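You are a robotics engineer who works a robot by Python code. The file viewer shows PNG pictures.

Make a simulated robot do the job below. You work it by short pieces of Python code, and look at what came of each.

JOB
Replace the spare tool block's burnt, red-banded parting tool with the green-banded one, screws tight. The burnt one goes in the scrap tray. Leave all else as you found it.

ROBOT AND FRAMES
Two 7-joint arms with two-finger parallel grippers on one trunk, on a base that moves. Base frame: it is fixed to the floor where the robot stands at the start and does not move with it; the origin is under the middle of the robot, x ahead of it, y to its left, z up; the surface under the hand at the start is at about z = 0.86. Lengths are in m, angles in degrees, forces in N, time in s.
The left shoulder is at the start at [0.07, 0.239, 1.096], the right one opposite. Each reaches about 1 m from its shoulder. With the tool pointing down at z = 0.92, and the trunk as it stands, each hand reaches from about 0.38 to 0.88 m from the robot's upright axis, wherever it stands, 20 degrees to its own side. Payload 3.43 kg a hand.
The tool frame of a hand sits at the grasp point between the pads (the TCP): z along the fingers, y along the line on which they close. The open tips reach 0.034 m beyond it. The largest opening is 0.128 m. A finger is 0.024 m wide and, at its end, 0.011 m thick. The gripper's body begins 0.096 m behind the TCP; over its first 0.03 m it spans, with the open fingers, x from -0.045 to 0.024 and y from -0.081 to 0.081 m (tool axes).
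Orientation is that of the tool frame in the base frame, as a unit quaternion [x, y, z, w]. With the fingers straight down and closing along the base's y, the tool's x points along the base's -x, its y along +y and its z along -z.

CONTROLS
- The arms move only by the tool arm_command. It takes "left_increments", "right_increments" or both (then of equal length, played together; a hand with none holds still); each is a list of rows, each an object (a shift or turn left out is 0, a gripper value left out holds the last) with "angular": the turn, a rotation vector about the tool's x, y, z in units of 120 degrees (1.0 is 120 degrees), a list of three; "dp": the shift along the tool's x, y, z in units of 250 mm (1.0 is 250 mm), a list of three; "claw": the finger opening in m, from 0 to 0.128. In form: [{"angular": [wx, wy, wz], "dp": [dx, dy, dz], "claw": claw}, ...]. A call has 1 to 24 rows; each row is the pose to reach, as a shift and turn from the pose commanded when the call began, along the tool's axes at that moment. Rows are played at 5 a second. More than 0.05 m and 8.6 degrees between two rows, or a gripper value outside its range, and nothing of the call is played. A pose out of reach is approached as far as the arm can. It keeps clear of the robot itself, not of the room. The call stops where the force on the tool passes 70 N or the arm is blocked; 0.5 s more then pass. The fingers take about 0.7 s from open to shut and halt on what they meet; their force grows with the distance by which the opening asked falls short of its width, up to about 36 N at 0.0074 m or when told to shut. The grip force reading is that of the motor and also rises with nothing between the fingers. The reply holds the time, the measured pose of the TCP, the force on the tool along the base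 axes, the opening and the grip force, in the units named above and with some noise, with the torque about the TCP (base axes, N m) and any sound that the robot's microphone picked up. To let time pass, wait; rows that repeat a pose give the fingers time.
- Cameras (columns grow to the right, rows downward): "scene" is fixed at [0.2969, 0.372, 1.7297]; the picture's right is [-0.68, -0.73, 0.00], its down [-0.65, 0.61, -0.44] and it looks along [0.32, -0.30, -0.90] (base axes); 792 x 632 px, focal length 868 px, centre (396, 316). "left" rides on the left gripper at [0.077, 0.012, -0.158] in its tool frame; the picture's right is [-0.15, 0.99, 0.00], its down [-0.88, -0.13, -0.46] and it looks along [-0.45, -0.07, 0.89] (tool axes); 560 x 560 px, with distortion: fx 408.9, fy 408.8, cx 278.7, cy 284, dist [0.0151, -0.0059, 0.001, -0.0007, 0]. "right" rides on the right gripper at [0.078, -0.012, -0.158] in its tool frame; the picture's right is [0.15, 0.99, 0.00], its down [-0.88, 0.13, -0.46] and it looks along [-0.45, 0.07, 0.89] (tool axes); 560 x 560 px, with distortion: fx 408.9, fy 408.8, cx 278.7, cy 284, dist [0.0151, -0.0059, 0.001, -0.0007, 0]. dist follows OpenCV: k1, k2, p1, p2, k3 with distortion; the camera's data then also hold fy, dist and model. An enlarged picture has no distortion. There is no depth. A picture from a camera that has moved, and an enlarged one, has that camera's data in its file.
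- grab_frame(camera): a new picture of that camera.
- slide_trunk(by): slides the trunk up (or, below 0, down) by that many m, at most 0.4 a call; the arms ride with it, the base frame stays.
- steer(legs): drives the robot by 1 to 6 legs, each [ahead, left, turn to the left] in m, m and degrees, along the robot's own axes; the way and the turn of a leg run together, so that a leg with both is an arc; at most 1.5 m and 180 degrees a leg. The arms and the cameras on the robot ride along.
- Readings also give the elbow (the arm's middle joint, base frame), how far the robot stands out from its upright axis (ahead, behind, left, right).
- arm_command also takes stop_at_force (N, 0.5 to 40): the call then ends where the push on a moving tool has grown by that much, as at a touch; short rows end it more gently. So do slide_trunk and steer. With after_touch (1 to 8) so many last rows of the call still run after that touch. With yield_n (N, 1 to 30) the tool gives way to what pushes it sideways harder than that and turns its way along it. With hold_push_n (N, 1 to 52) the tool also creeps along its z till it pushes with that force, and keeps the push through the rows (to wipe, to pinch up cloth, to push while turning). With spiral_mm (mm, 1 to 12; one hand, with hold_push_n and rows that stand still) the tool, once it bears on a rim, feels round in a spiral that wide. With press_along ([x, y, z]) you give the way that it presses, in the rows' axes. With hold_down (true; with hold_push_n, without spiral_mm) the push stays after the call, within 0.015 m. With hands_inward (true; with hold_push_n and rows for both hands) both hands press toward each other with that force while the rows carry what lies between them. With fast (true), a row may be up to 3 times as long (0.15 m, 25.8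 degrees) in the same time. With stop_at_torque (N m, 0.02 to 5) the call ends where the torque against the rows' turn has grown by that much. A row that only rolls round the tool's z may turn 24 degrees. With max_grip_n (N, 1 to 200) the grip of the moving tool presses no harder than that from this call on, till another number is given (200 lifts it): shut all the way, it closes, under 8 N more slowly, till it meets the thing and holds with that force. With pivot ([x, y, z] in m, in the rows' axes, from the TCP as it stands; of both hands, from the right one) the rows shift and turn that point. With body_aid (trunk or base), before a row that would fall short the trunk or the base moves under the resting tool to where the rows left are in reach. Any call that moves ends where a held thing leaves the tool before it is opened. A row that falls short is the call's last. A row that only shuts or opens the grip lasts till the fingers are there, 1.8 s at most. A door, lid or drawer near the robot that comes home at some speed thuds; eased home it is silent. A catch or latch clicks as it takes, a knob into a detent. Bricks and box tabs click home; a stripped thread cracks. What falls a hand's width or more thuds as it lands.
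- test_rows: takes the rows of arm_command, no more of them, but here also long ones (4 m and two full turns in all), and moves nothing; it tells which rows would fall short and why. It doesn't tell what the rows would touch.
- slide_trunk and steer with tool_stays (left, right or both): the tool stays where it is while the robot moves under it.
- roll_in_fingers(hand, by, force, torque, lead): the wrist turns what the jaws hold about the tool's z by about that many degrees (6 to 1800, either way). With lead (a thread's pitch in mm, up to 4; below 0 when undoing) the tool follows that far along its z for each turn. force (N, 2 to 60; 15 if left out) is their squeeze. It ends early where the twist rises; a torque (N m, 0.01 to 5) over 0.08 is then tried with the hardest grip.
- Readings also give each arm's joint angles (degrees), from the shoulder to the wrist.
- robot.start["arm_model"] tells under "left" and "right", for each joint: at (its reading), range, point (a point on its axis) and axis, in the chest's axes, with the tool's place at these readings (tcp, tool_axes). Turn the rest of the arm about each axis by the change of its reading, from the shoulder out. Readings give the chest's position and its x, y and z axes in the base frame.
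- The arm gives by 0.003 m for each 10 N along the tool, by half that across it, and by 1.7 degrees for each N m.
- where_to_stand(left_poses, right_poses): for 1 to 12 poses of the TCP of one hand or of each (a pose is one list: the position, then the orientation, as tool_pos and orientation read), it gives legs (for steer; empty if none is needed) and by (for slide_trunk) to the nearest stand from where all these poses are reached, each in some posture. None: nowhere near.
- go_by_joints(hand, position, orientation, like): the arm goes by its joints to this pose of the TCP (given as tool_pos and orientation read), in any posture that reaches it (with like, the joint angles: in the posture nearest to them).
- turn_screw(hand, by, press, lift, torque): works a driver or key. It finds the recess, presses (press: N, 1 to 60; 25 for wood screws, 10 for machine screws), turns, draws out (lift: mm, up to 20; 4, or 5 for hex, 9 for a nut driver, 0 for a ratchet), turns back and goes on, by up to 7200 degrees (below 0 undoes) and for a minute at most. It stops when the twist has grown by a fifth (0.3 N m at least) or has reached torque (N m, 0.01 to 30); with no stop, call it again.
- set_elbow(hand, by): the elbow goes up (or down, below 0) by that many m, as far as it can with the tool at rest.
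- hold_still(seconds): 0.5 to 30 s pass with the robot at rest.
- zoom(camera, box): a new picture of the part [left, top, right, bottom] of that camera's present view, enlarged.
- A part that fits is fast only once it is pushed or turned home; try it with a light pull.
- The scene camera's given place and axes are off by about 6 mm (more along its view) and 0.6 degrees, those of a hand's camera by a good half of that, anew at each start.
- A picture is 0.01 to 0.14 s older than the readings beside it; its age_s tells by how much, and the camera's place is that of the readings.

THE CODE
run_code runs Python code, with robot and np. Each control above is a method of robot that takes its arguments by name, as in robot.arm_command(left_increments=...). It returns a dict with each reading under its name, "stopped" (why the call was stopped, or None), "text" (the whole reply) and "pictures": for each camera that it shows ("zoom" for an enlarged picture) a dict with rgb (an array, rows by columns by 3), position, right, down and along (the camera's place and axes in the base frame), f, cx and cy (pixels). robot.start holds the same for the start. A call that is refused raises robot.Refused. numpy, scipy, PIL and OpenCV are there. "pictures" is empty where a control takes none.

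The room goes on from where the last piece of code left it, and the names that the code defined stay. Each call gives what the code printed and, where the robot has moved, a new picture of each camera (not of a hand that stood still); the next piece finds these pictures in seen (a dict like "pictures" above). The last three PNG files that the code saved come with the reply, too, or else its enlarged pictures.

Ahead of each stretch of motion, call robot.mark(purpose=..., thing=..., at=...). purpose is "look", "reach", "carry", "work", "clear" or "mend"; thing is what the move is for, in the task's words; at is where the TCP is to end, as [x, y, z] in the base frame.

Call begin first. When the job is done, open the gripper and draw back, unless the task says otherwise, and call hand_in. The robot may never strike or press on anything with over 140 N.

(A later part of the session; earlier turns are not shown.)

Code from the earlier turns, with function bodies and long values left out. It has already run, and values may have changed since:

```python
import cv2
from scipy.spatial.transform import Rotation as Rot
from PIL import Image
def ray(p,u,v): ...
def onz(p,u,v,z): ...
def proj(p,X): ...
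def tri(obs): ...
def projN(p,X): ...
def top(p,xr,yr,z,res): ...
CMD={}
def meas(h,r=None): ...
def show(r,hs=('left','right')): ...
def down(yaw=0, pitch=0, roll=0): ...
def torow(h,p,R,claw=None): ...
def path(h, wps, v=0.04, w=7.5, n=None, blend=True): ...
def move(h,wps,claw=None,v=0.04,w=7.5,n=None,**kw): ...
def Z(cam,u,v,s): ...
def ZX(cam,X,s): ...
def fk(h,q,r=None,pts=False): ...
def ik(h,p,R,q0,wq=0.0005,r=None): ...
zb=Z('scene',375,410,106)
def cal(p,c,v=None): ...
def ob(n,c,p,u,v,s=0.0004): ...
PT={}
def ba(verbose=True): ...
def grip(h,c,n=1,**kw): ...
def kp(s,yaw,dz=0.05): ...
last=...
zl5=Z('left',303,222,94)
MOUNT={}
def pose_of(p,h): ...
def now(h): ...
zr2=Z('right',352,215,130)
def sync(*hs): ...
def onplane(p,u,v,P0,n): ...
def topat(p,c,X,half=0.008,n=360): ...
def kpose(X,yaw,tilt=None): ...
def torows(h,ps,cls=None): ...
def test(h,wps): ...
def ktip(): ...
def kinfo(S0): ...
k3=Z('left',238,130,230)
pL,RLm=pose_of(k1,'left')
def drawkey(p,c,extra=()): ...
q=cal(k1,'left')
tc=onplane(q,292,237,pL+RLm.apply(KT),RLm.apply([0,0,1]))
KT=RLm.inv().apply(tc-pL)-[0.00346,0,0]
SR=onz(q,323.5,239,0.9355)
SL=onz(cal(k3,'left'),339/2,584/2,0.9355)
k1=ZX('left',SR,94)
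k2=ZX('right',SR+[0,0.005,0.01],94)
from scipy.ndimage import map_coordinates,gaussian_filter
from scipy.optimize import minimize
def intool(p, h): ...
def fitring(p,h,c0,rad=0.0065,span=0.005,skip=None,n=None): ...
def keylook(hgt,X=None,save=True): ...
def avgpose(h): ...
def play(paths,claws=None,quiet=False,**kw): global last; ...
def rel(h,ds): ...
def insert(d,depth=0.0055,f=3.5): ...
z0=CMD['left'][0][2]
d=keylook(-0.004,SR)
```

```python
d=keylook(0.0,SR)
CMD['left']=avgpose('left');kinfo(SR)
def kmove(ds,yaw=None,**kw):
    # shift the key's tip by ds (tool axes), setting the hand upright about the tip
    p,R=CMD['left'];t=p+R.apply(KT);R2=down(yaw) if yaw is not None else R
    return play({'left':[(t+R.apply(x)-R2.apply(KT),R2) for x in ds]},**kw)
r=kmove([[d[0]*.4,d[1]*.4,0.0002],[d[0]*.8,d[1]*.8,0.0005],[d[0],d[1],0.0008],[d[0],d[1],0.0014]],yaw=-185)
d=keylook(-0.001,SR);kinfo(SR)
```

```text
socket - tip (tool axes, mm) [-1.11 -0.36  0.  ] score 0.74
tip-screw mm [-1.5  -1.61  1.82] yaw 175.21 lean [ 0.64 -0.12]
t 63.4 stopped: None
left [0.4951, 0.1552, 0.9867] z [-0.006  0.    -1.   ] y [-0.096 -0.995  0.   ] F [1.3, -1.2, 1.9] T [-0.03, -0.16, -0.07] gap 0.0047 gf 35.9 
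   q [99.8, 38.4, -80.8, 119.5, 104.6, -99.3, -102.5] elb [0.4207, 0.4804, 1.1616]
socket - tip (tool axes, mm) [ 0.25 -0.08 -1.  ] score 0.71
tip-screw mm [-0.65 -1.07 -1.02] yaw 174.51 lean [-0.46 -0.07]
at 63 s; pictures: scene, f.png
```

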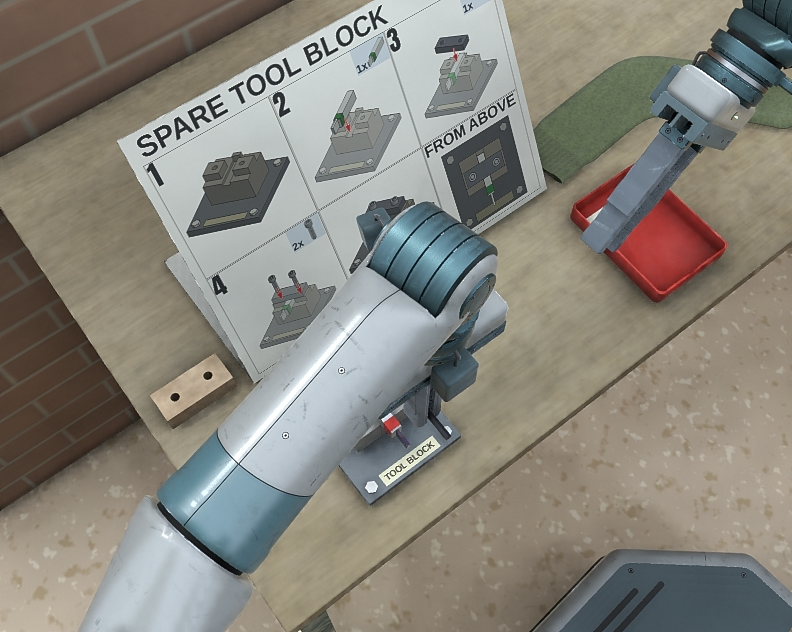

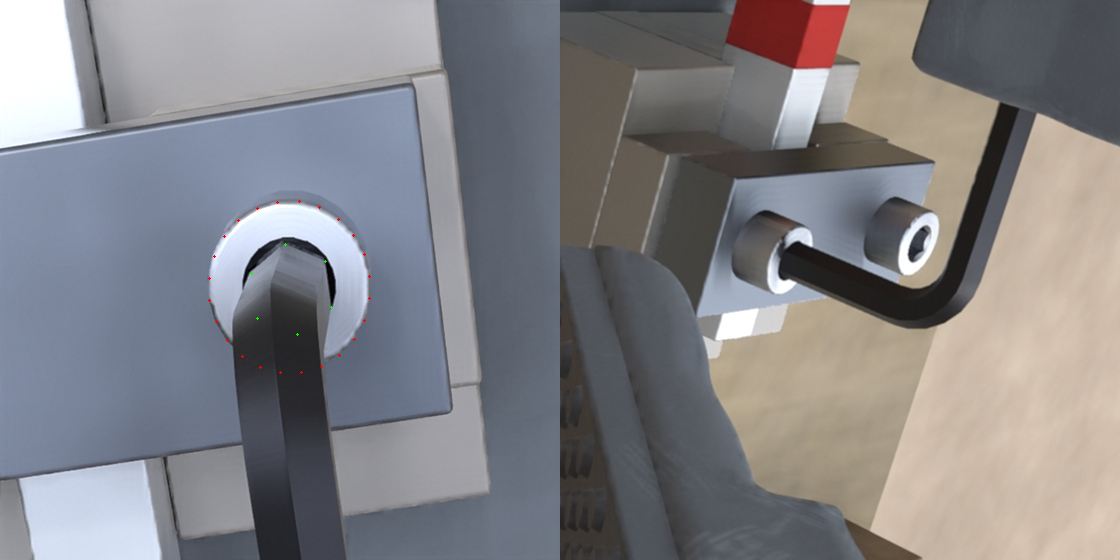

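```python
def kseq(seq,**kw):
    # seq: (dx,dy,dz in mm along the tool axes, dyaw in degrees about the key's tip)
    p,R=CMD['left'];t=p+R.apply(KT);out=[]
    for x,y,z,a in seq:
        R2=Rot.from_euler('z',a,degrees=True)*R
        out.append((t+R.apply(np.array([x,y,z])/1000)-R2.apply(KT),R2))
    return play({'left':out},**kw)
r=kseq([(0.5,0,0.4,2),(0.5,-0.4,0.8,0),(0.3,0,1.2,-2),(0.3,0,1.5,0)])
d=keylook(-0.001,SR);kinfo(SR)
```

```text
t 64.6 stopped: None
left [0.4949, 0.1554, 0.9831] z [-0.004  0.002 -1.   ] y [-0.096 -0.995 -0.002] F [3.0, 0.6, 1.4] T [0.01, -0.19, 0.03] gap 0.0047 gf 35.5 
   q [99.5, 38.4, -80.7, 119.9, 104.1, -99.4, -102.3] elb [0.4219, 0.4812, 1.158]
socket - tip (tool axes, mm) [-0.04  0.11 -1.  ] score 0.83
tip-screw mm [-0.94 -0.77 -2.1 ] yaw 174.42 lean [-0.16  0.13]
at 65 s; pictures: scene, f.png
```

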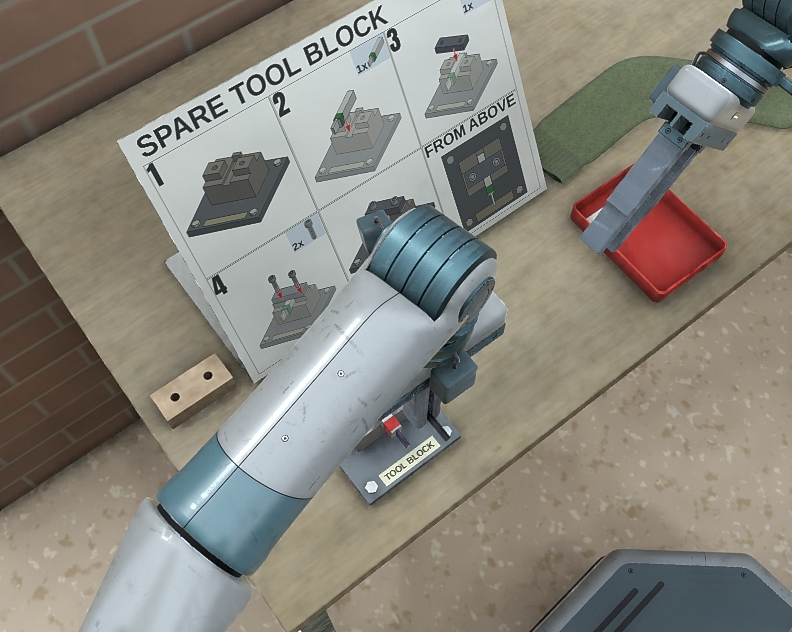

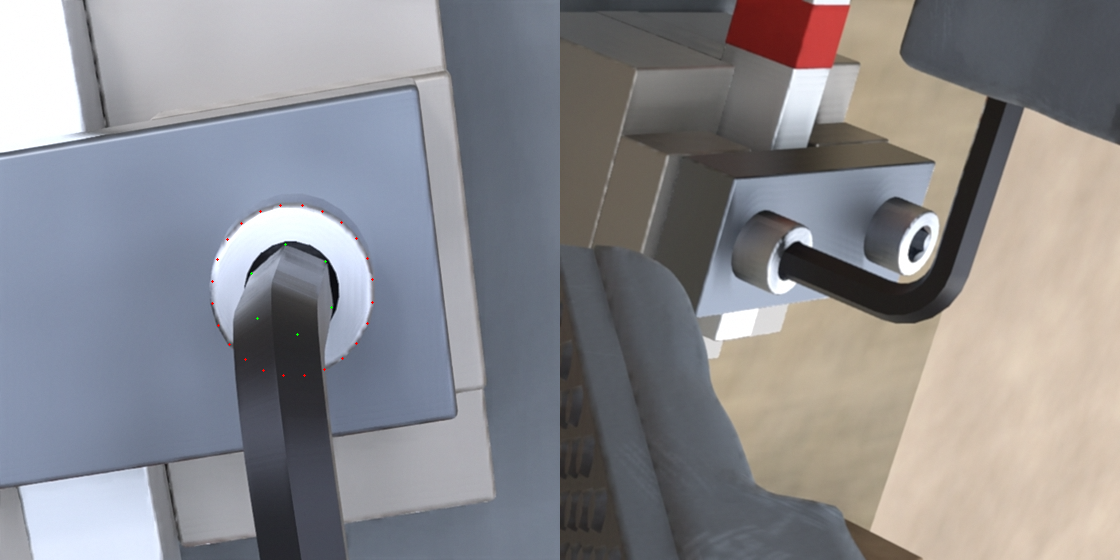

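```python
r=kseq([(0.3,0,0.9,0),(0.4,0,1.8,0),(0.4,0,2.7,0),(0.4,0,2.7,0)])
d=keylook(-0.004,SR);kinfo(SR)
```

```text
t 66.0 stopped: None
left [0.4937, 0.1542, 0.9837] z [-0.008  0.002 -1.   ] y [-0.09  -0.996 -0.002] F [-1.1, 2.6, 3.1] T [0.1, -0.09, 0.11] gap 0.0047 gf 35.7 
   q [99.3, 38.2, -80.8, 119.4, 104.2, -99.4, -102.2] elb [0.4188, 0.4815, 1.1577]
socket - tip (tool axes, mm) [-0.08 -0.39 -4.  ] score 0.8
tip-screw mm [-2.03 -1.24 -4.18] yaw 174.75 lean [-0.49  0.04]
at 66 s; pictures: scene, f.png
```

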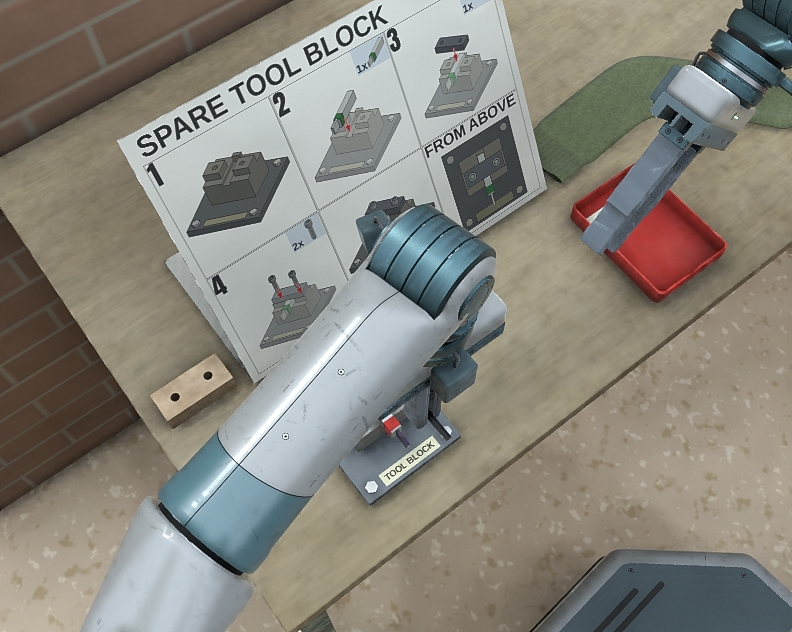

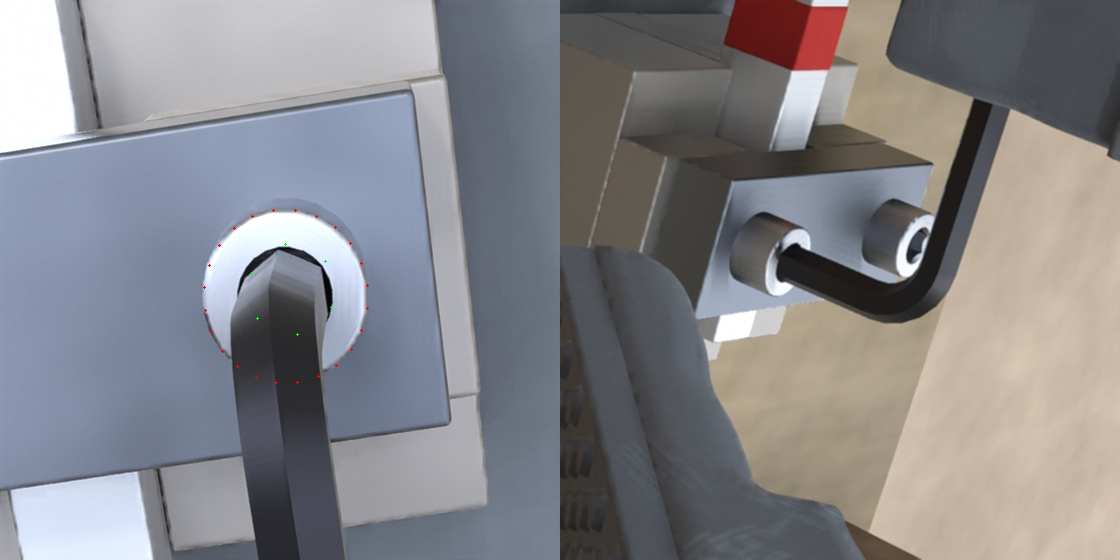

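```python
def tq(r=None):
    r=r or last;R=CMD['left'][1];F=np.array(r['left_wrist_force']);T=np.array(r['left_wrist_torque'])
    return T-np.cross(R.apply(KT),F)
def yawof(R): x=R.apply([-1,0,0]);return np.degrees(np.arctan2(x[1],x[0]))
def setpiv(dv=(0,0,0)):
    global PIV
    p,R=CMD['left'];PIV=p+R.apply(KT)+np.array(dv)
def turn(to,step=8.0,hold=0,**kw):
    global YAW,PIV
    n=int(np.ceil(abs(to-YAW)/step-1e-6));ys=np.linspace(YAW,to,n+1)[1:]
    ps=[kpose(PIV+[0,0,(y-YAW)/360*0.00125],y) for y in ys];ps+=[ps[-1]]*hold
    r=play({'left':ps},quiet=True,**kw)
    y=to+((yawof(CMD['left'][1])-to+180)%360-180)
    PIV=PIV+[0,0,(y-YAW)/360*0.00125];YAW=y
    R=avgpose('left')[1]
    print('t',r['time_s'],r['stopped'],'cmd yaw',round(YAW,1),'lag',round((YAW-yawof(R)+180)%360-180,1),'lean',np.degrees(R.apply([0,0,1])[:2]).round(1),'F',r['left_wrist_force'],'Ttcp',r['left_wrist_torque'],'Ttip',tq().round(2),'gap',r['left_finger_gap'])
    return r
YAW=-185.0;setpiv((-0.0002,0.0004,0))
r=turn(-181,step=2,hold=1)
if abs(tq()[2])<1.5: r=turn(-176,step=2.5,hold=1)
d=keylook(-0.0045,SR)
```

```text
t 67.0 None cmd yaw -181.0 lag 0.4 lean [-0.3  0. ] F [0.3, 0.2, 2.7] Ttcp [0.01, -0.1, -0.06] Ttip [ 0.    0.06 -0.07] gap 0.0047
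t 67.8 None cmd yaw -176.0 lag 0.6 lean [-0.2  0.2] F [1.2, -1.6, 1.7] Ttcp [0.05, -0.08, -0.15] Ttip [ 0.13  0.07 -0.06] gap 0.0047
socket - tip (tool axes, mm) [-0.05  0.01 -4.5 ] score 0.73
at 68 s; pictures: scene, left, f.png
```

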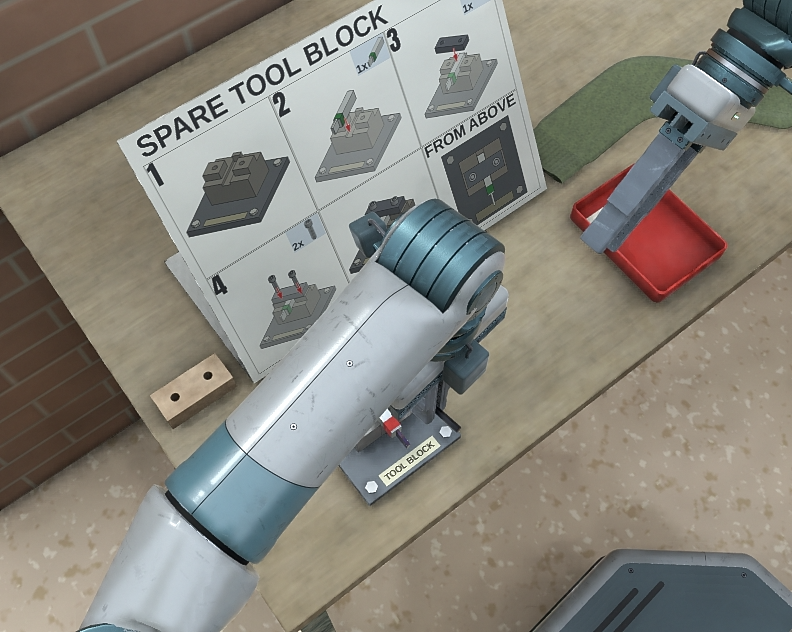

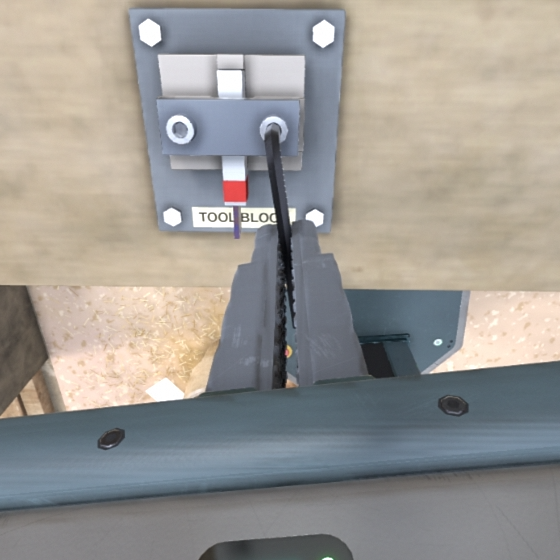

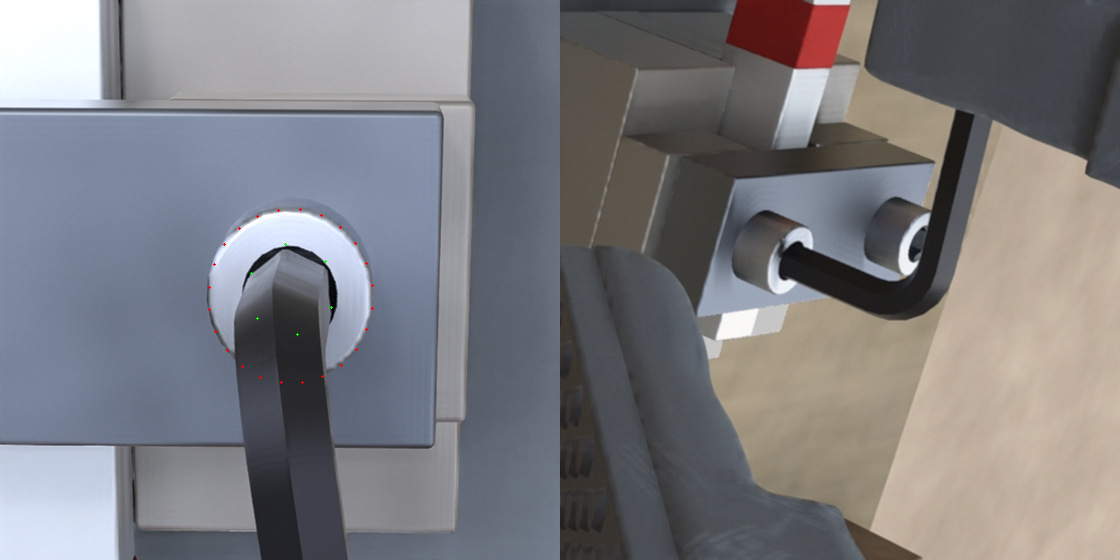

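```python
for y in(-168,-155):
    r=turn(y,step=4,hold=1)
    if abs(tq()[2])>0.6: break
d=keylook(-0.0045,SR)
```

```text
t 68.7 None cmd yaw -168.0 lag 0.9 lean [-0.3 -0.1] F [2.2, -1.5, 1.8] Ttcp [0.02, -0.15, -0.18] Ttip [ 0.08  0.06 -0.08] gap 0.0047
t 70.0 None cmd yaw -155.0 lag 0.4 lean [-0.6  0.3] F [-1.3, -1.6, 4.5] Ttcp [0.02, -0.13, -0.07] Ttip [ 0.    0.02 -0.02] gap 0.0047
socket - tip (tool axes, mm) [-0.07  0.04 -4.5 ] score 0.73
at 70 s; pictures: scene, left, f.png
```

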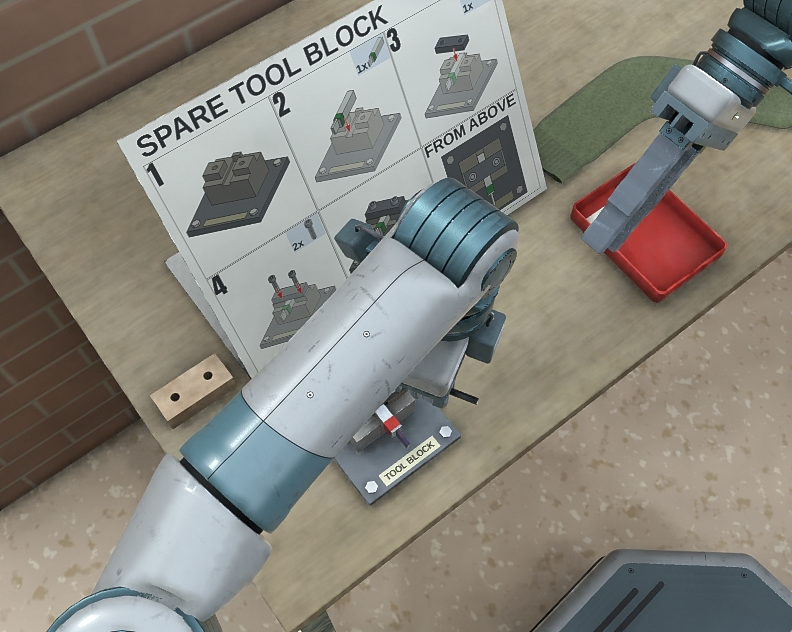

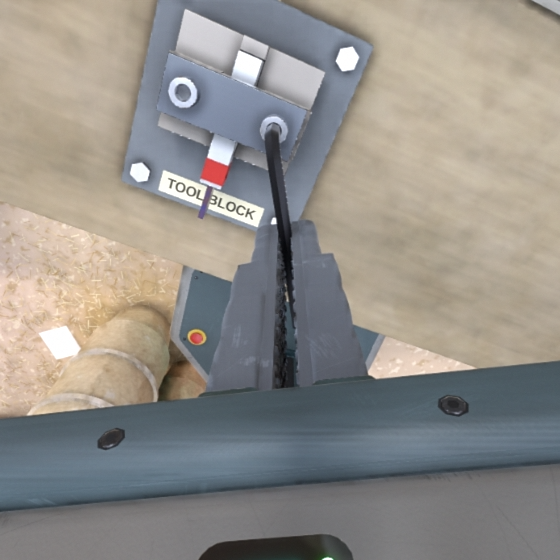

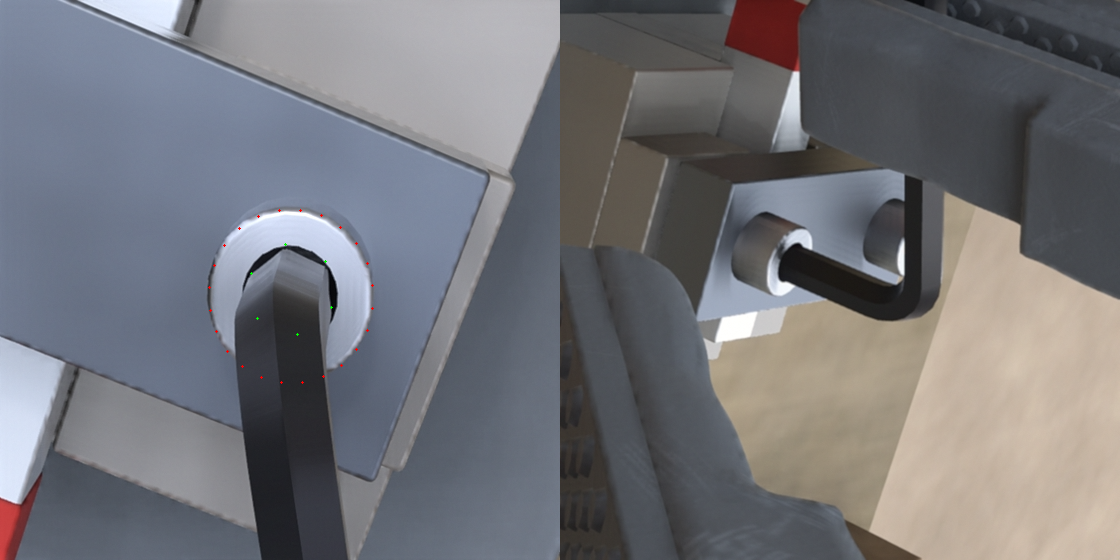

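```python
r=turn(-35,stop_at_torque=0.8)
if not r['stopped'] and np.linalg.norm(r['left_wrist_force'])<9:
    F=np.array(r['left_wrist_force']);PIV=PIV+np.array([F[0],F[1],0])*0.0002
    r=turn(100,stop_at_torque=0.8)
show(r,['left'])
d=keylook(-0.0045,SR)
```

```text
t 73.6 None cmd yaw -35.0 lag 0.6 lean [-0.7  0.2] F [1.2, -0.7, 2.7] Ttcp [0.01, 0.06, -0.02] Ttip [-0.04  0.01 -0.01] gap 0.0047
t 77.5 None cmd yaw 100.0 lag 0.5 lean [-0.9  0.2] F [-1.0, 1.8, 0.7] Ttcp [0.01, 0.03, -0.05] Ttip [-0.05 -0.02 -0.01] gap 0.0047
t 77.5 stopped: None
left [0.54, 0.2005, 0.983] z [-0.016  0.003 -1.   ] y [-0.986 -0.165  0.015] F [-1.0, 1.8, 0.7] T [0.01, 0.03, -0.05] gap 0.0047 gf 36.2 
   q [119.8, 40.6, -110.6, 112.1, 111.4, -82.1, 165.4] elb [0.3755, 0.4939, 1.2592]
socket - tip (tool axes, mm) [ 0.15  0.67 -4.5 ] score 0.81
at 78 s; pictures: scene, left, f.png
```

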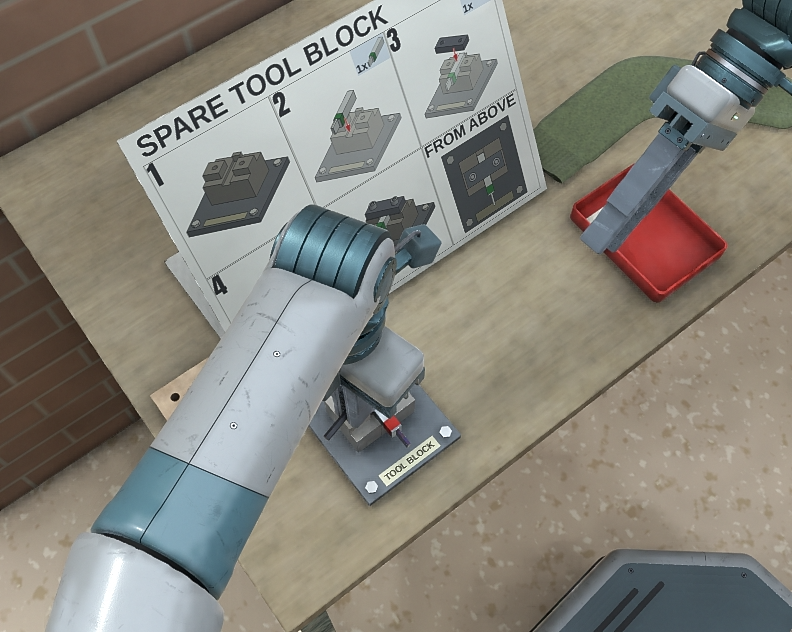

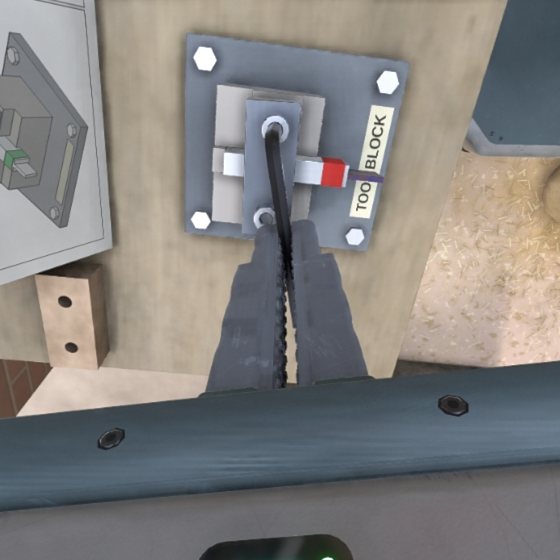

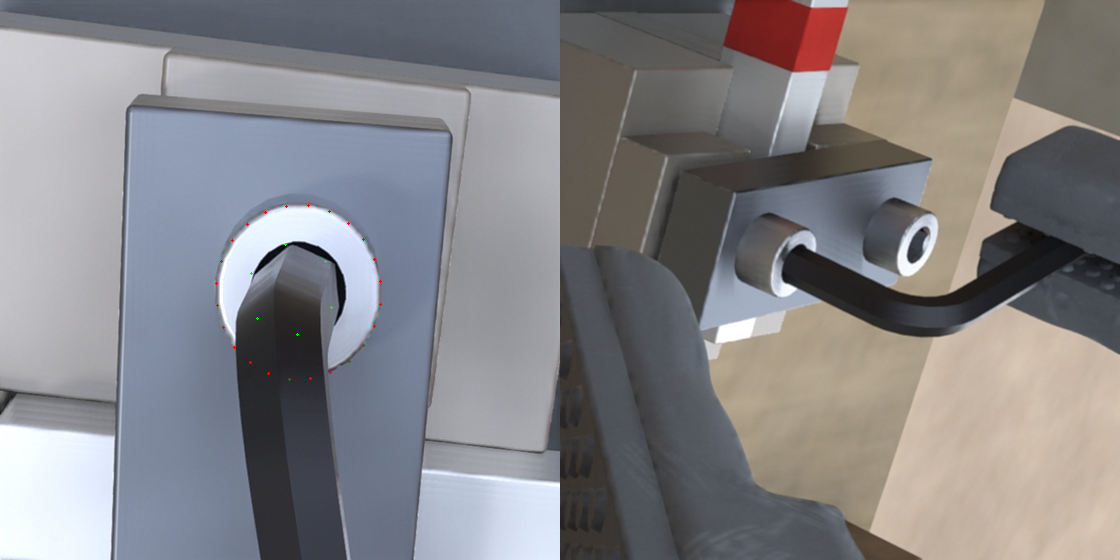

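```python
w1=Z('left',70,322,120)
PIVR=PIV.copy();DS=np.array([0.004,0.0439,0])
tgt=PIV+DS+[0,0,0.0068]
robot.mark(purpose='carry',thing='hex key to the left screw',at=kpose(tgt,-185)[0].tolist())
def hop(p0,y0,p1,y1,up=0.013):
    ps=[kpose(p0+[0,0,0.003],y0),kpose(p0+[0,0,0.008],y0),kpose(p0+[0,0,up],y0)]
    n=max(int(np.ceil(abs(y1-y0)/8.2)),5)
    for t in np.linspace(0,1,n+1)[1:]:
        s=min(1,t/0.8);s=s*s*(3-2*s);u=max(0,(t-0.75)/0.25)
        X=p0+(p1-p0)*s;X[2]=(p0[2]+up)*(1-u)+p1[2]*u
        ps.append(kpose(X,y0+(y1-y0)*t))
    return ps
ps=hop(PIV,100,tgt,-185)
r=play({'left':ps[:3]})
if np.linalg.norm(r['left_wrist_force'])<3:
    r=play({'left':ps[3:]});YAW=-185.0
d=keylook(0.0025,SL);kinfo(SL)
```

```text
t 78.5 stopped: None
left [0.5385, 0.2012, 0.9954] z [-0.01  -0.002 -1.   ] y [-0.986 -0.168  0.01 ] F [0.0, -0.8, 0.0] T [0.01, -0.03, 0.01] gap 0.0046 gf 36.1 
   q [120.8, 40.7, -109.8, 111.9, 112.2, -83.0, 165.4] elb [0.372, 0.4963, 1.2627]
t 86.6 stopped: None
left [0.5008, 0.1991, 0.9895] z [-0.012  0.005 -1.   ] y [-0.092 -0.996 -0.003] F [-0.4, -0.2, -0.2] T [0.01, -0.02, -0.02] gap 0.0046 gf 36.1 
   q [99.9, 43.8, -80.3, 119.3, 104.9, -101.1, -107.6] elb [0.3999, 0.5122, 1.1606]
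socket - tip (tool axes, mm) [-0.41  0.95  2.5 ] score 0.75
tip-screw mm [-0.47 -0.81  3.05] yaw 174.77 lean [-0.62  0.32]
at 87 s; pictures: scene, left, f.png
```

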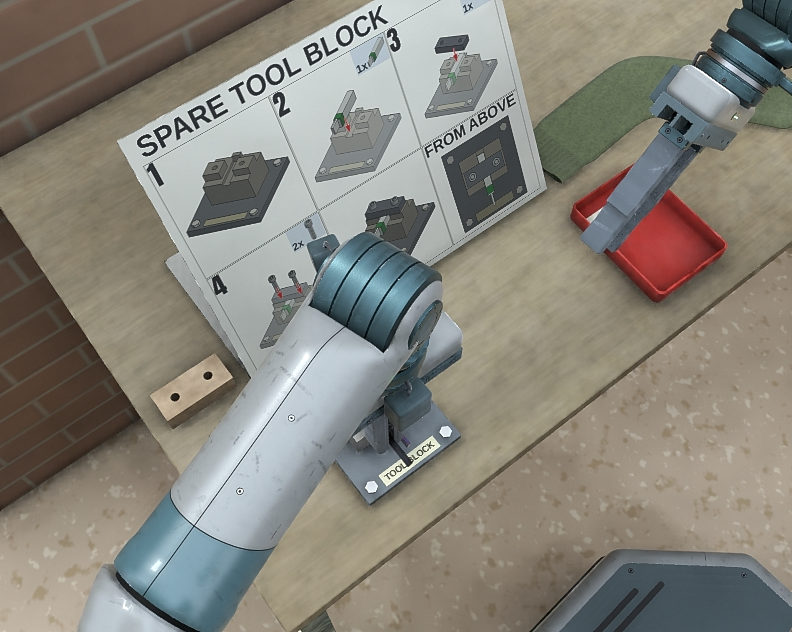

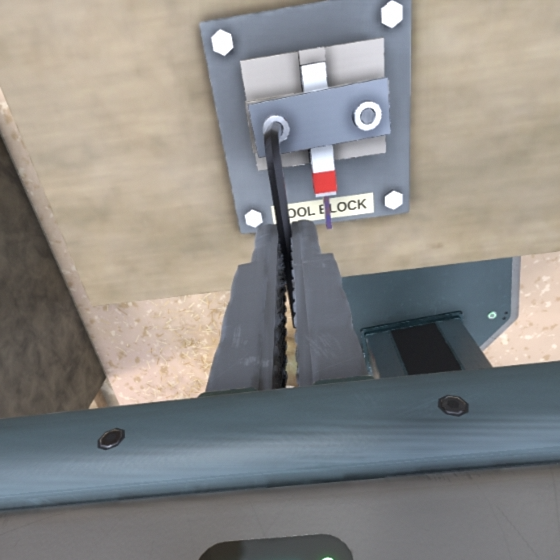

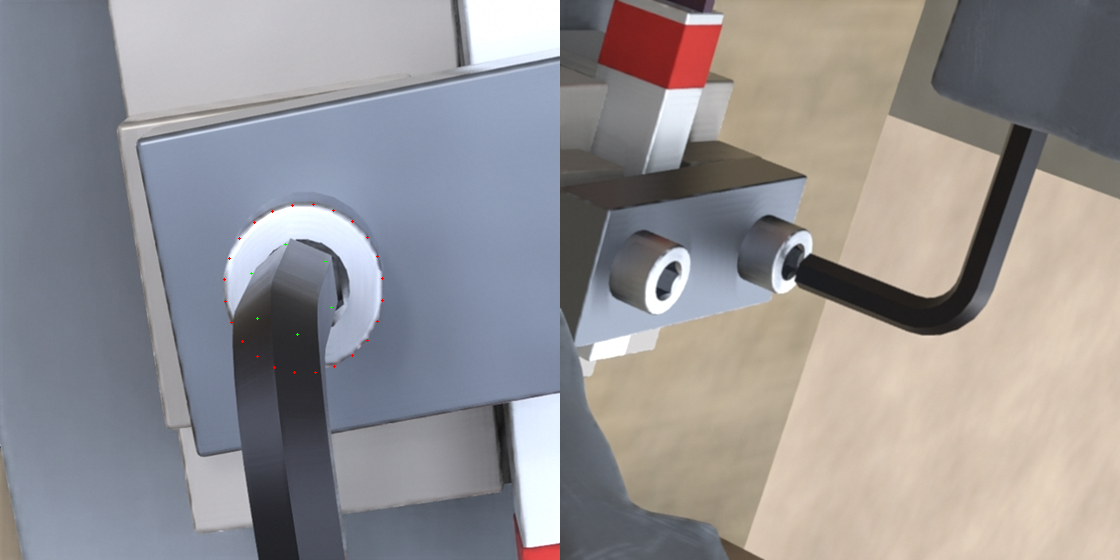

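```python
ZK=Z('left',272,128,94);QK=intool(ZK,'left')
def setKT(u,v):
    global KT
    tc=onplane(QK,u,v,KT,np.array([0,0,1.]));old=KT.copy();KT=tc-[0.00346,0,0];print('KT',KT);return KT-old
kr=Z('left',345,115,94)
d=(d-setKT(291,238.5))*1000;print(d)
robot.mark(purpose='work',thing='left screw',at=kpose(SL-[0,0,0.004],100)[0].tolist())
r=kseq([(d[0],d[1],0.8,0),(d[0],d[1],1.8,0),(d[0],d[1],2.6,0),(d[0],d[1],3.2,2),(d[0],d[1],3.7,-2),(d[0],d[1],4.0,0)])
d=keylook(-0.001,SL);kinfo(SL)
Image.fromarray(kr['rgb']).save('z1.png')
```

```text
KT [0.0529 0.0008 0.0515]
[-0.7595  0.3802  2.5   ]
t 88.2 stopped: None
left [0.4992, 0.1985, 0.9855] z [-0.006  0.    -1.   ] y [-0.096 -0.995  0.   ] F [1.1, 1.0, -0.4] T [0.08, -0.03, 0.05] gap 0.0046 gf 36.1 
   q [99.3, 44.1, -80.2, 120.0, 104.3, -100.7, -107.6] elb [0.3953, 0.5149, 1.1557]
socket - tip (tool axes, mm) [ 0.06 -0.09 -1.  ] score 0.78
tip-screw mm [-1.54  0.23 -1.73] yaw 174.52 lean [-0.35  0.11]
at 88 s; pictures: scene, left, f.png, z1.png
```

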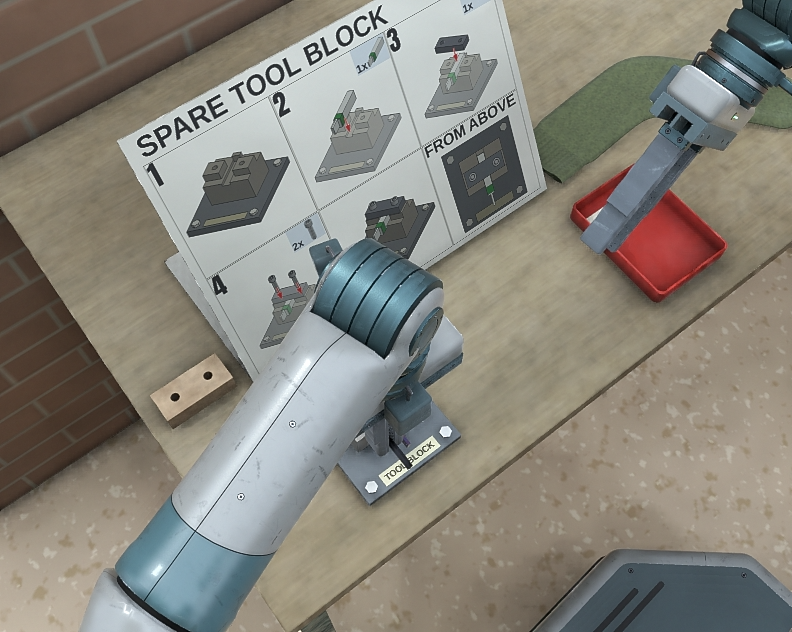

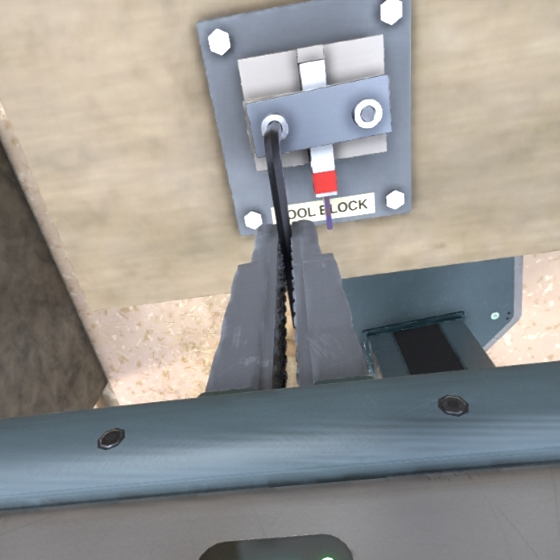

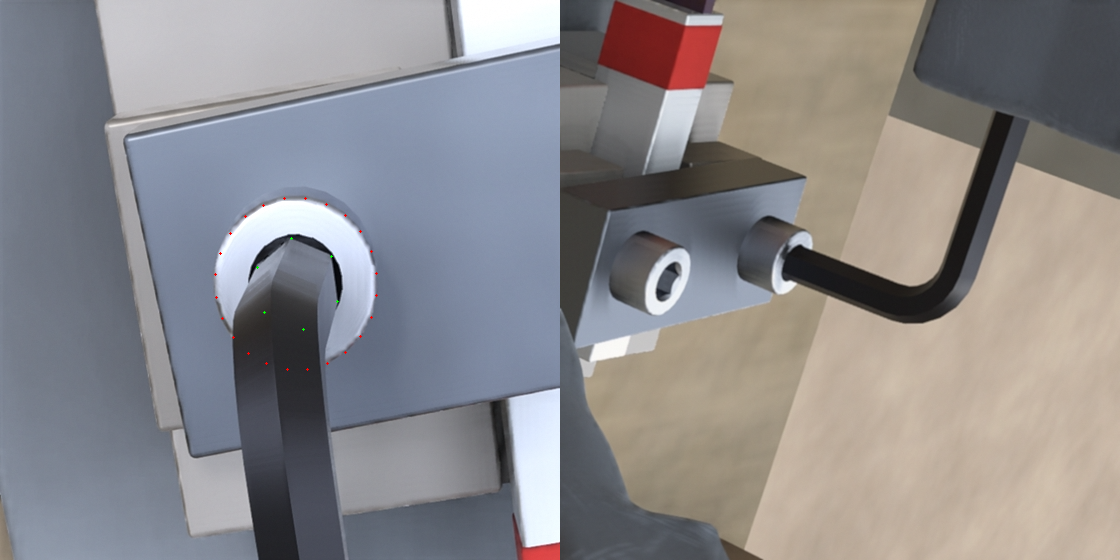

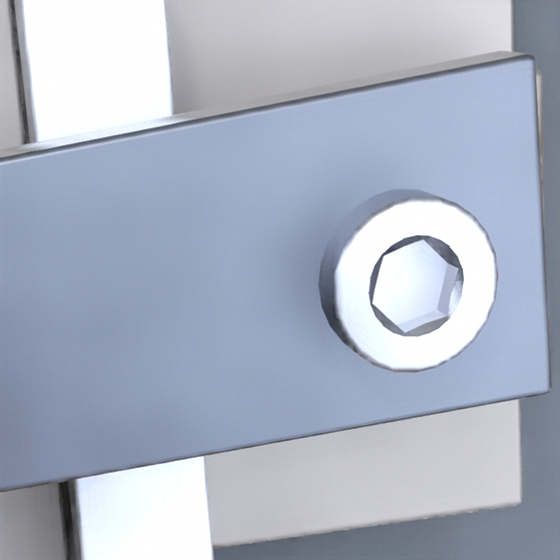

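```python
r=kseq([(0.1,0,1.1,0),(0.1,0,2.2,0),(0.1,0,3.2,0)])
YAW=-185.0;setpiv()
r=turn(-35,stop_at_torque=0.35)
if not r['stopped'] and np.linalg.norm(r['left_wrist_force'])<9:
    F=np.array(r['left_wrist_force']);PIV=PIV+np.array([F[0],F[1],0])*0.0002
    r=turn(103,stop_at_torque=0.8)
show(r,['left'])
d=keylook(-0.0045,SL)
```

```text
t 89.3 stopped: None
left [0.4993, 0.1995, 0.9819] z [-0.012  0.001 -1.   ] y [-0.092 -0.996  0.001] F [-1.1, 2.0, -0.1] T [0.04, 0.04, 0.1] gap 0.0046 gf 36.2 
   q [98.9, 44.0, -80.3, 119.8, 104.0, -100.6, -107.7] elb [0.3954, 0.5166, 1.1496]
t 93.7 None cmd yaw -35.0 lag 0.4 lean [-0.6  0.1] F [0.1, 2.1, 3.3] Ttcp [0.15, 0.15, -0.09] Ttip [-0.06  0.01  0.  ] gap 0.0046
t 97.8 None cmd yaw 103.0 lag 0.4 lean [-0.6  0.3] F [1.9, 1.0, 0.4] Ttcp [-0.04, -0.07, 0.1] Ttip [-0.07  0.03 -0.01] gap 0.0047
t 97.8 stopped: None
left [0.5411, 0.2452, 0.9831] z [-0.009  0.005 -1.   ] y [-0.976 -0.219  0.008] F [1.9, 1.0, 0.4] T [-0.04, -0.07, 0.1] gap 0.0047 gf 35.6 
   q [118.0, 46.4, -107.9, 112.7, 108.8, -86.0, 165.1] elb [0.3553, 0.5283, 1.2383]
socket - tip (tool axes, mm) [-0.09 -0.38 -4.5 ] score 0.81
at 98 s; pictures: scene, left, f.png
```

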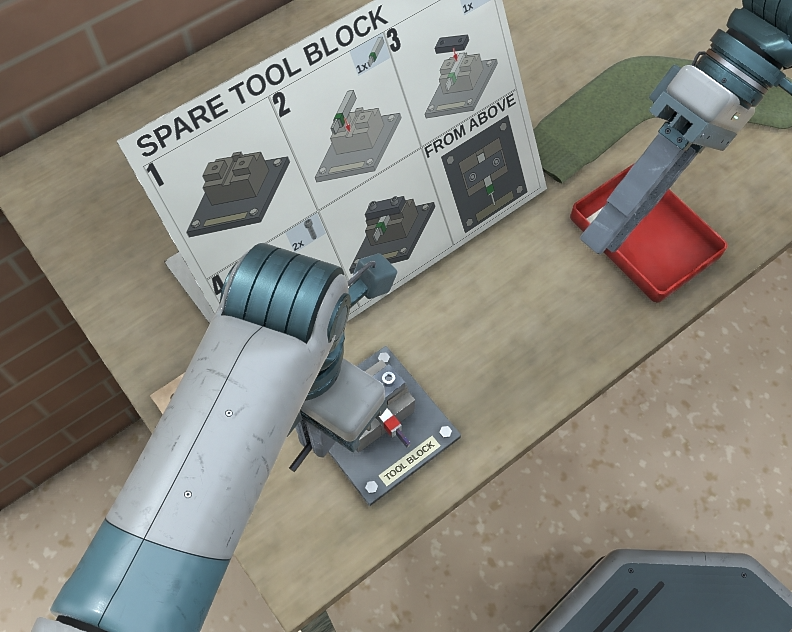

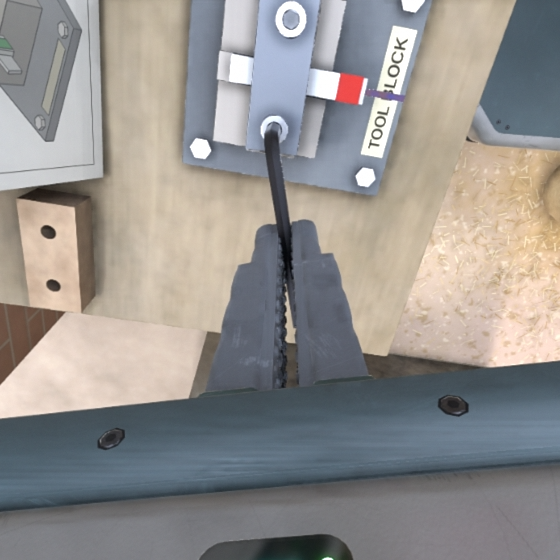

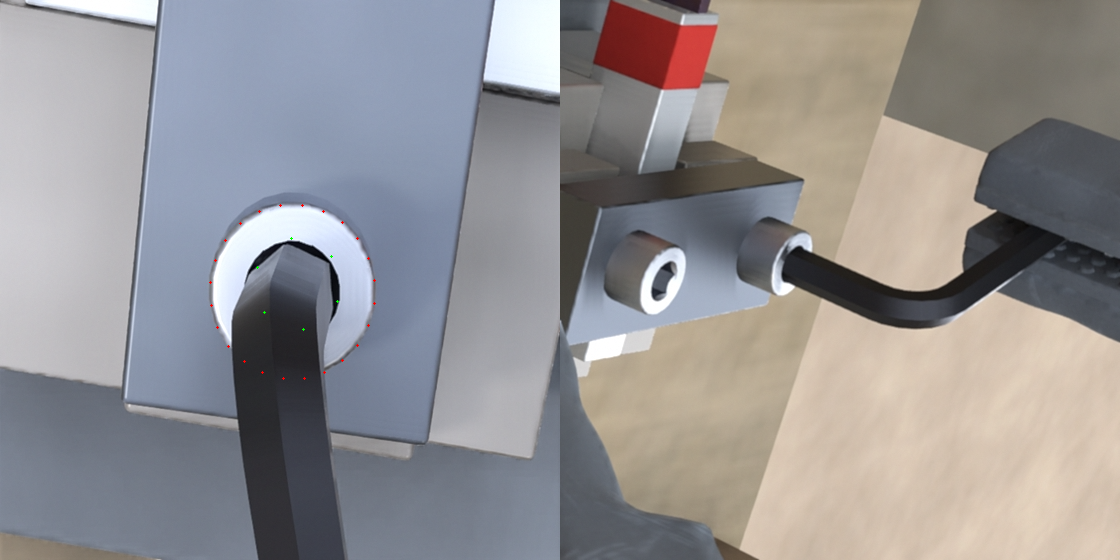

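```python
PIVL=PIV.copy()
cb,c5,cr=cal(zb,'scene'),cal(zl5,'left'),cal(zr2,'right')
F_={'headL':[(264,278),(286,445),(444,456)],'headR':[(477,126),(61,392),(341,478)],
 'blockFL':[(291,505),(471,241),(390,305)],'blockFR':[(634,258),(92,177),(213,322)],
 'barFL':[(255,391),(378,364),(453,389)],'barFR':[(579,161),(29,291),(296,414)],
 'barFLlow':[(258,416),(416,338),None],'bossFL':[(243,432),(436,336),None],'bossFR':[(592,180),(61,265),(238,394)],
 'toolFL':[(496,452),(261,143),(386,264)],'toolFR':[(552,411),(195,132),(359,267)],'toolBL':[(261,157),(276,514),None],'toolBR':[(315,119),(217,501),None],'toolFLlow':[(499,483),(310,104),None]}
G={}
for n,l in F_.items():
    X,e=tri([(c_,*uv) for c_,uv in zip((cb,c5,cr),l) if uv]);X2,_=tri([(c_,*uv) for c_,uv in zip((cb,c5),l)]);G[n]=X2
    print(n,X,X2,np.round(np.array(e)*1000,1))
RB=Rot.from_euler('z',-5.2,degrees=True);O=(G['headL']+G['headR'])/2
for n in G: print(n,(RB.inv().apply(G[n]-O)*1000).round(1))
w2=Z('left',60,255,120)
print(PT['holeL'],PT['holeR'])
```

```text
headL [0.5515 0.195  0.9363] [0.5511 0.1957 0.9379] [0.2 0.5 0.4]
headR [0.5477 0.151  0.9358] [0.5473 0.1517 0.9372] [0.3 0.5 0.5]
blockFL [0.5284 0.2117 0.9038] [0.5288 0.2114 0.9032] [0.3 0.3 0.5]
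blockFR [0.5217 0.1388 0.9036] [0.5214 0.1397 0.9054] [0.3 0.6 0.4]
barFL [0.5403 0.2076 0.9277] [0.5404 0.2076 0.9279] [0.2 0.2 0.3]
barFR [0.534  0.1405 0.9275] [0.5338 0.141  0.9285] [0.2 0.4 0.3]
barFLlow [0.5404 0.2078 0.9165] [0.5404 0.2078 0.9165] [0.1 0.1]
bossFL [0.5399 0.2114 0.9164] [0.5399 0.2114 0.9164] [0. 0.]
bossFR [0.5339 0.1375 0.9144] [0.5338 0.138  0.9155] [0.2 0.6 0.4]
toolFL [0.5098 0.1828 0.9157] [0.5094 0.1833 0.9167] [0.8 0.6 0.2]
toolFR [0.5087 0.1709 0.9161] [0.5078 0.1719 0.9181] [0.9 0.5 0.5]
toolBL [0.5751 0.1767 0.9163] [0.5751 0.1767 0.9163] [0.4 0.4]
toolBR [0.5736 0.1656 0.9176] [0.5736 0.1656 0.9176] [0.4 0.4]
toolFLlow [0.5085 0.1828 0.901 ] [0.5085 0.1828 0.901 ] [0.1 0.1]
headL [-0.1 22.1  0.4]
headR [  0.1 -22.1  -0.4]
blockFL [-23.7  35.8 -34.4]
blockFR [-24.6 -36.4 -32.2]
barFL [-11.8  33.   -9.7]
barFR [-12.4 -33.9  -9.1]
barFLlow [-11.9  33.2 -21.1]
bossFL [-12.7  36.8 -21.2]
bossFR [-12.1 -36.9 -22. ]
toolFL [-40.5   6.  -20.8]
toolFR [-41.1  -5.5 -19.4]
toolBL [ 25.5   5.4 -21.3]
toolBR [ 25.   -5.8 -20. ]
toolFLlow [-41.3   5.4 -36.6]
[0.6974 0.3157 0.8888] [0.6937 0.2763 0.8884]
at 98 s; pictures: 242_zoom.png
```

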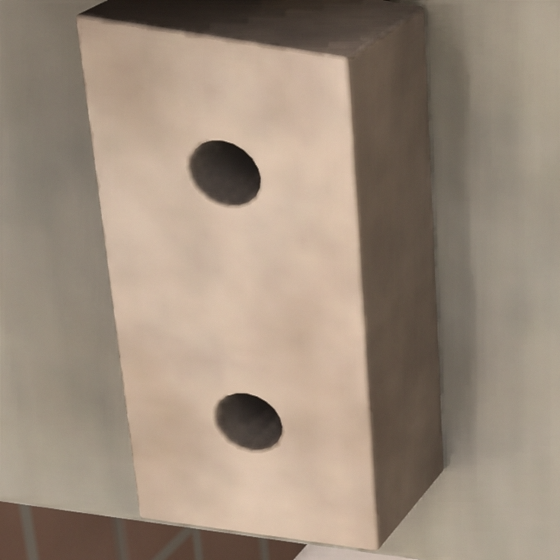

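```python
O=np.array([0.5498,0.173,0.0])
def B(x,y,z): return O+RB.apply([x,y,0])+[0,0,z]
HL=np.array([0.6974,0.3157,0.8885])
KT=np.array([0.0527,0.0005,0.0515])
robot.mark(purpose='carry',thing='hex key to the wooden stand',at=kpose(HL+[0,0,0.006],85)[0].tolist())
r=play({'left':[kpose(PIV+[0,0,z],103) for z in(0.003,0.008,0.016)]})
wl=[kpose([0.62,0.295,0.955],92),kpose(HL+[0,0,0.03],85),kpose(HL+[0,0,0.006],85)]
wr=[([0.49,0.02,1.04],down(-90,0,15)),(B(-0.032,0,1.01),down(-175)),(B(-0.032,0,0.968),down(-185.2))]
t1=test('left',wl);t2=test('right',wr)
if 'every row' in t1['text'] and 'every row' in t2['text'] and np.linalg.norm(r['left_wrist_force'])<3:
    robot.mark(purpose='reach',thing='burnt, red-banded parting tool',at=B(-0.032,0,0.9405).tolist())
    r=play({'left':path('left',wl,v=0.025),'right':path('right',wr,w=8.0)},{'right':0.03})
    t1=ZX('right',B(-0.01,0,0.916),220);w3=Z('left',272,128,140)
```

```text
t 98.9 stopped: None
left [0.5407, 0.2447, 0.9999] z [-0.013  0.006 -1.   ] y [-0.976 -0.216  0.012] F [0.3, -0.3, -0.2] T [-0.02, 0.0, -0.03] gap 0.0047 gf 36.2 
   q [119.0, 46.1, -107.0, 111.6, 110.4, -87.6, 164.5] elb [0.353, 0.5278, 1.2438]
every row is in reach
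right hand would fall short: row 2, 3 (row 2: the arm would meet the other arm; short by 0.06 m and 32.0 degrees; the last pose is in reach with the trunk moved by 0.15 m; with body_aid the robot looks for a place from which the rows are in reach)
at 99 s; pictures: scene, left
```

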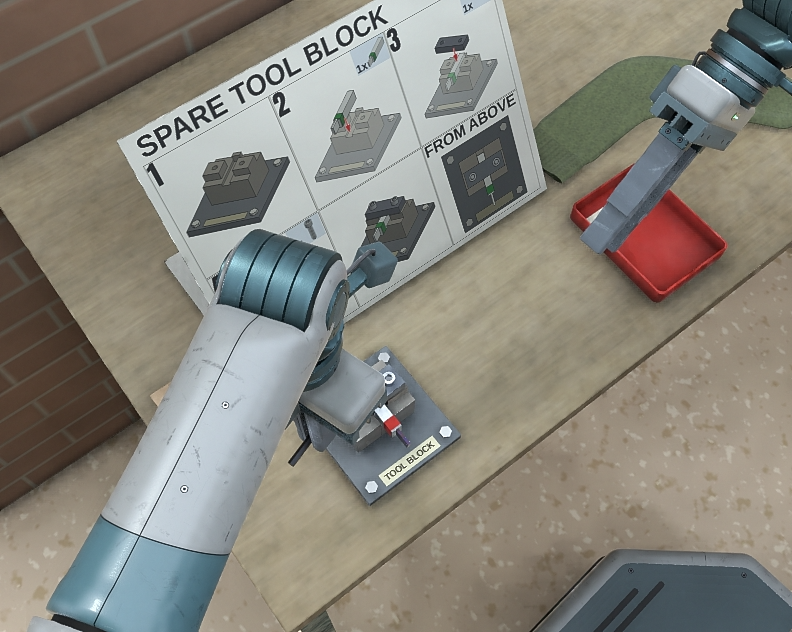

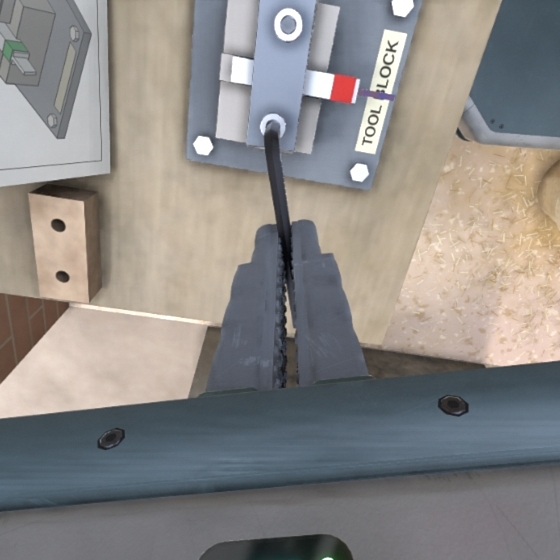

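```python
def test2(wl,wr):
    n=max(len(wl),len(wr));wl=wl+[wl[-1]]*(n-len(wl));wr=wr+[wr[-1]]*(n-len(wr))
    r=robot.test_rows(left_increments=torows('left',wl),right_increments=torows('right',wr));print(r['text']);return 'every row' in r['text']
pl=path('left',wl,v=0.025);pr=path('right',wr,w=8.0);print(len(pl),len(pr))
if test2(pl[1::2]+pl[-1:],pr[1::2]+pr[-1:]):
    robot.mark(purpose='reach',thing='burnt, red-banded parting tool',at=B(-0.032,0,0.9405).tolist())
    r=play({'left':pl,'right':pr},{'right':0.03})
    t1=ZX('right',B(-0.01,0,0.916),220);w3=Z('left',272,128,140)
```

```text
11 25
every row is in reach
t 105.9 stopped: None
left [0.7053, 0.3668, 0.9418] z [-0.011  0.003 -1.   ] y [-0.996  0.089  0.011] F [-0.7, -0.3, -0.7] T [-0.01, -0.01, 0.02] gap 0.0047 gf 35.8 
   q [107.0, 42.4, -107.3, 74.8, 103.5, -88.5, 115.1] elb [0.3992, 0.504, 1.1859]
right [0.5197, 0.1775, 0.9647] z [ 0.008 -0.008 -1.   ] y [-0.088 -0.996  0.008] F [0.4, 0.8, 0.2] T [0.01, 0.03, 0.03] gap 0.0293 gf 0.0 
   q [127.1, -12.6, -119.8, 83.8, -45.2, 63.9, 80.4] elb [0.4049, -0.1172, 1.3347]
at 106 s; pictures: scene, right, left, 251_zoom.png, 252_zoom.png
```

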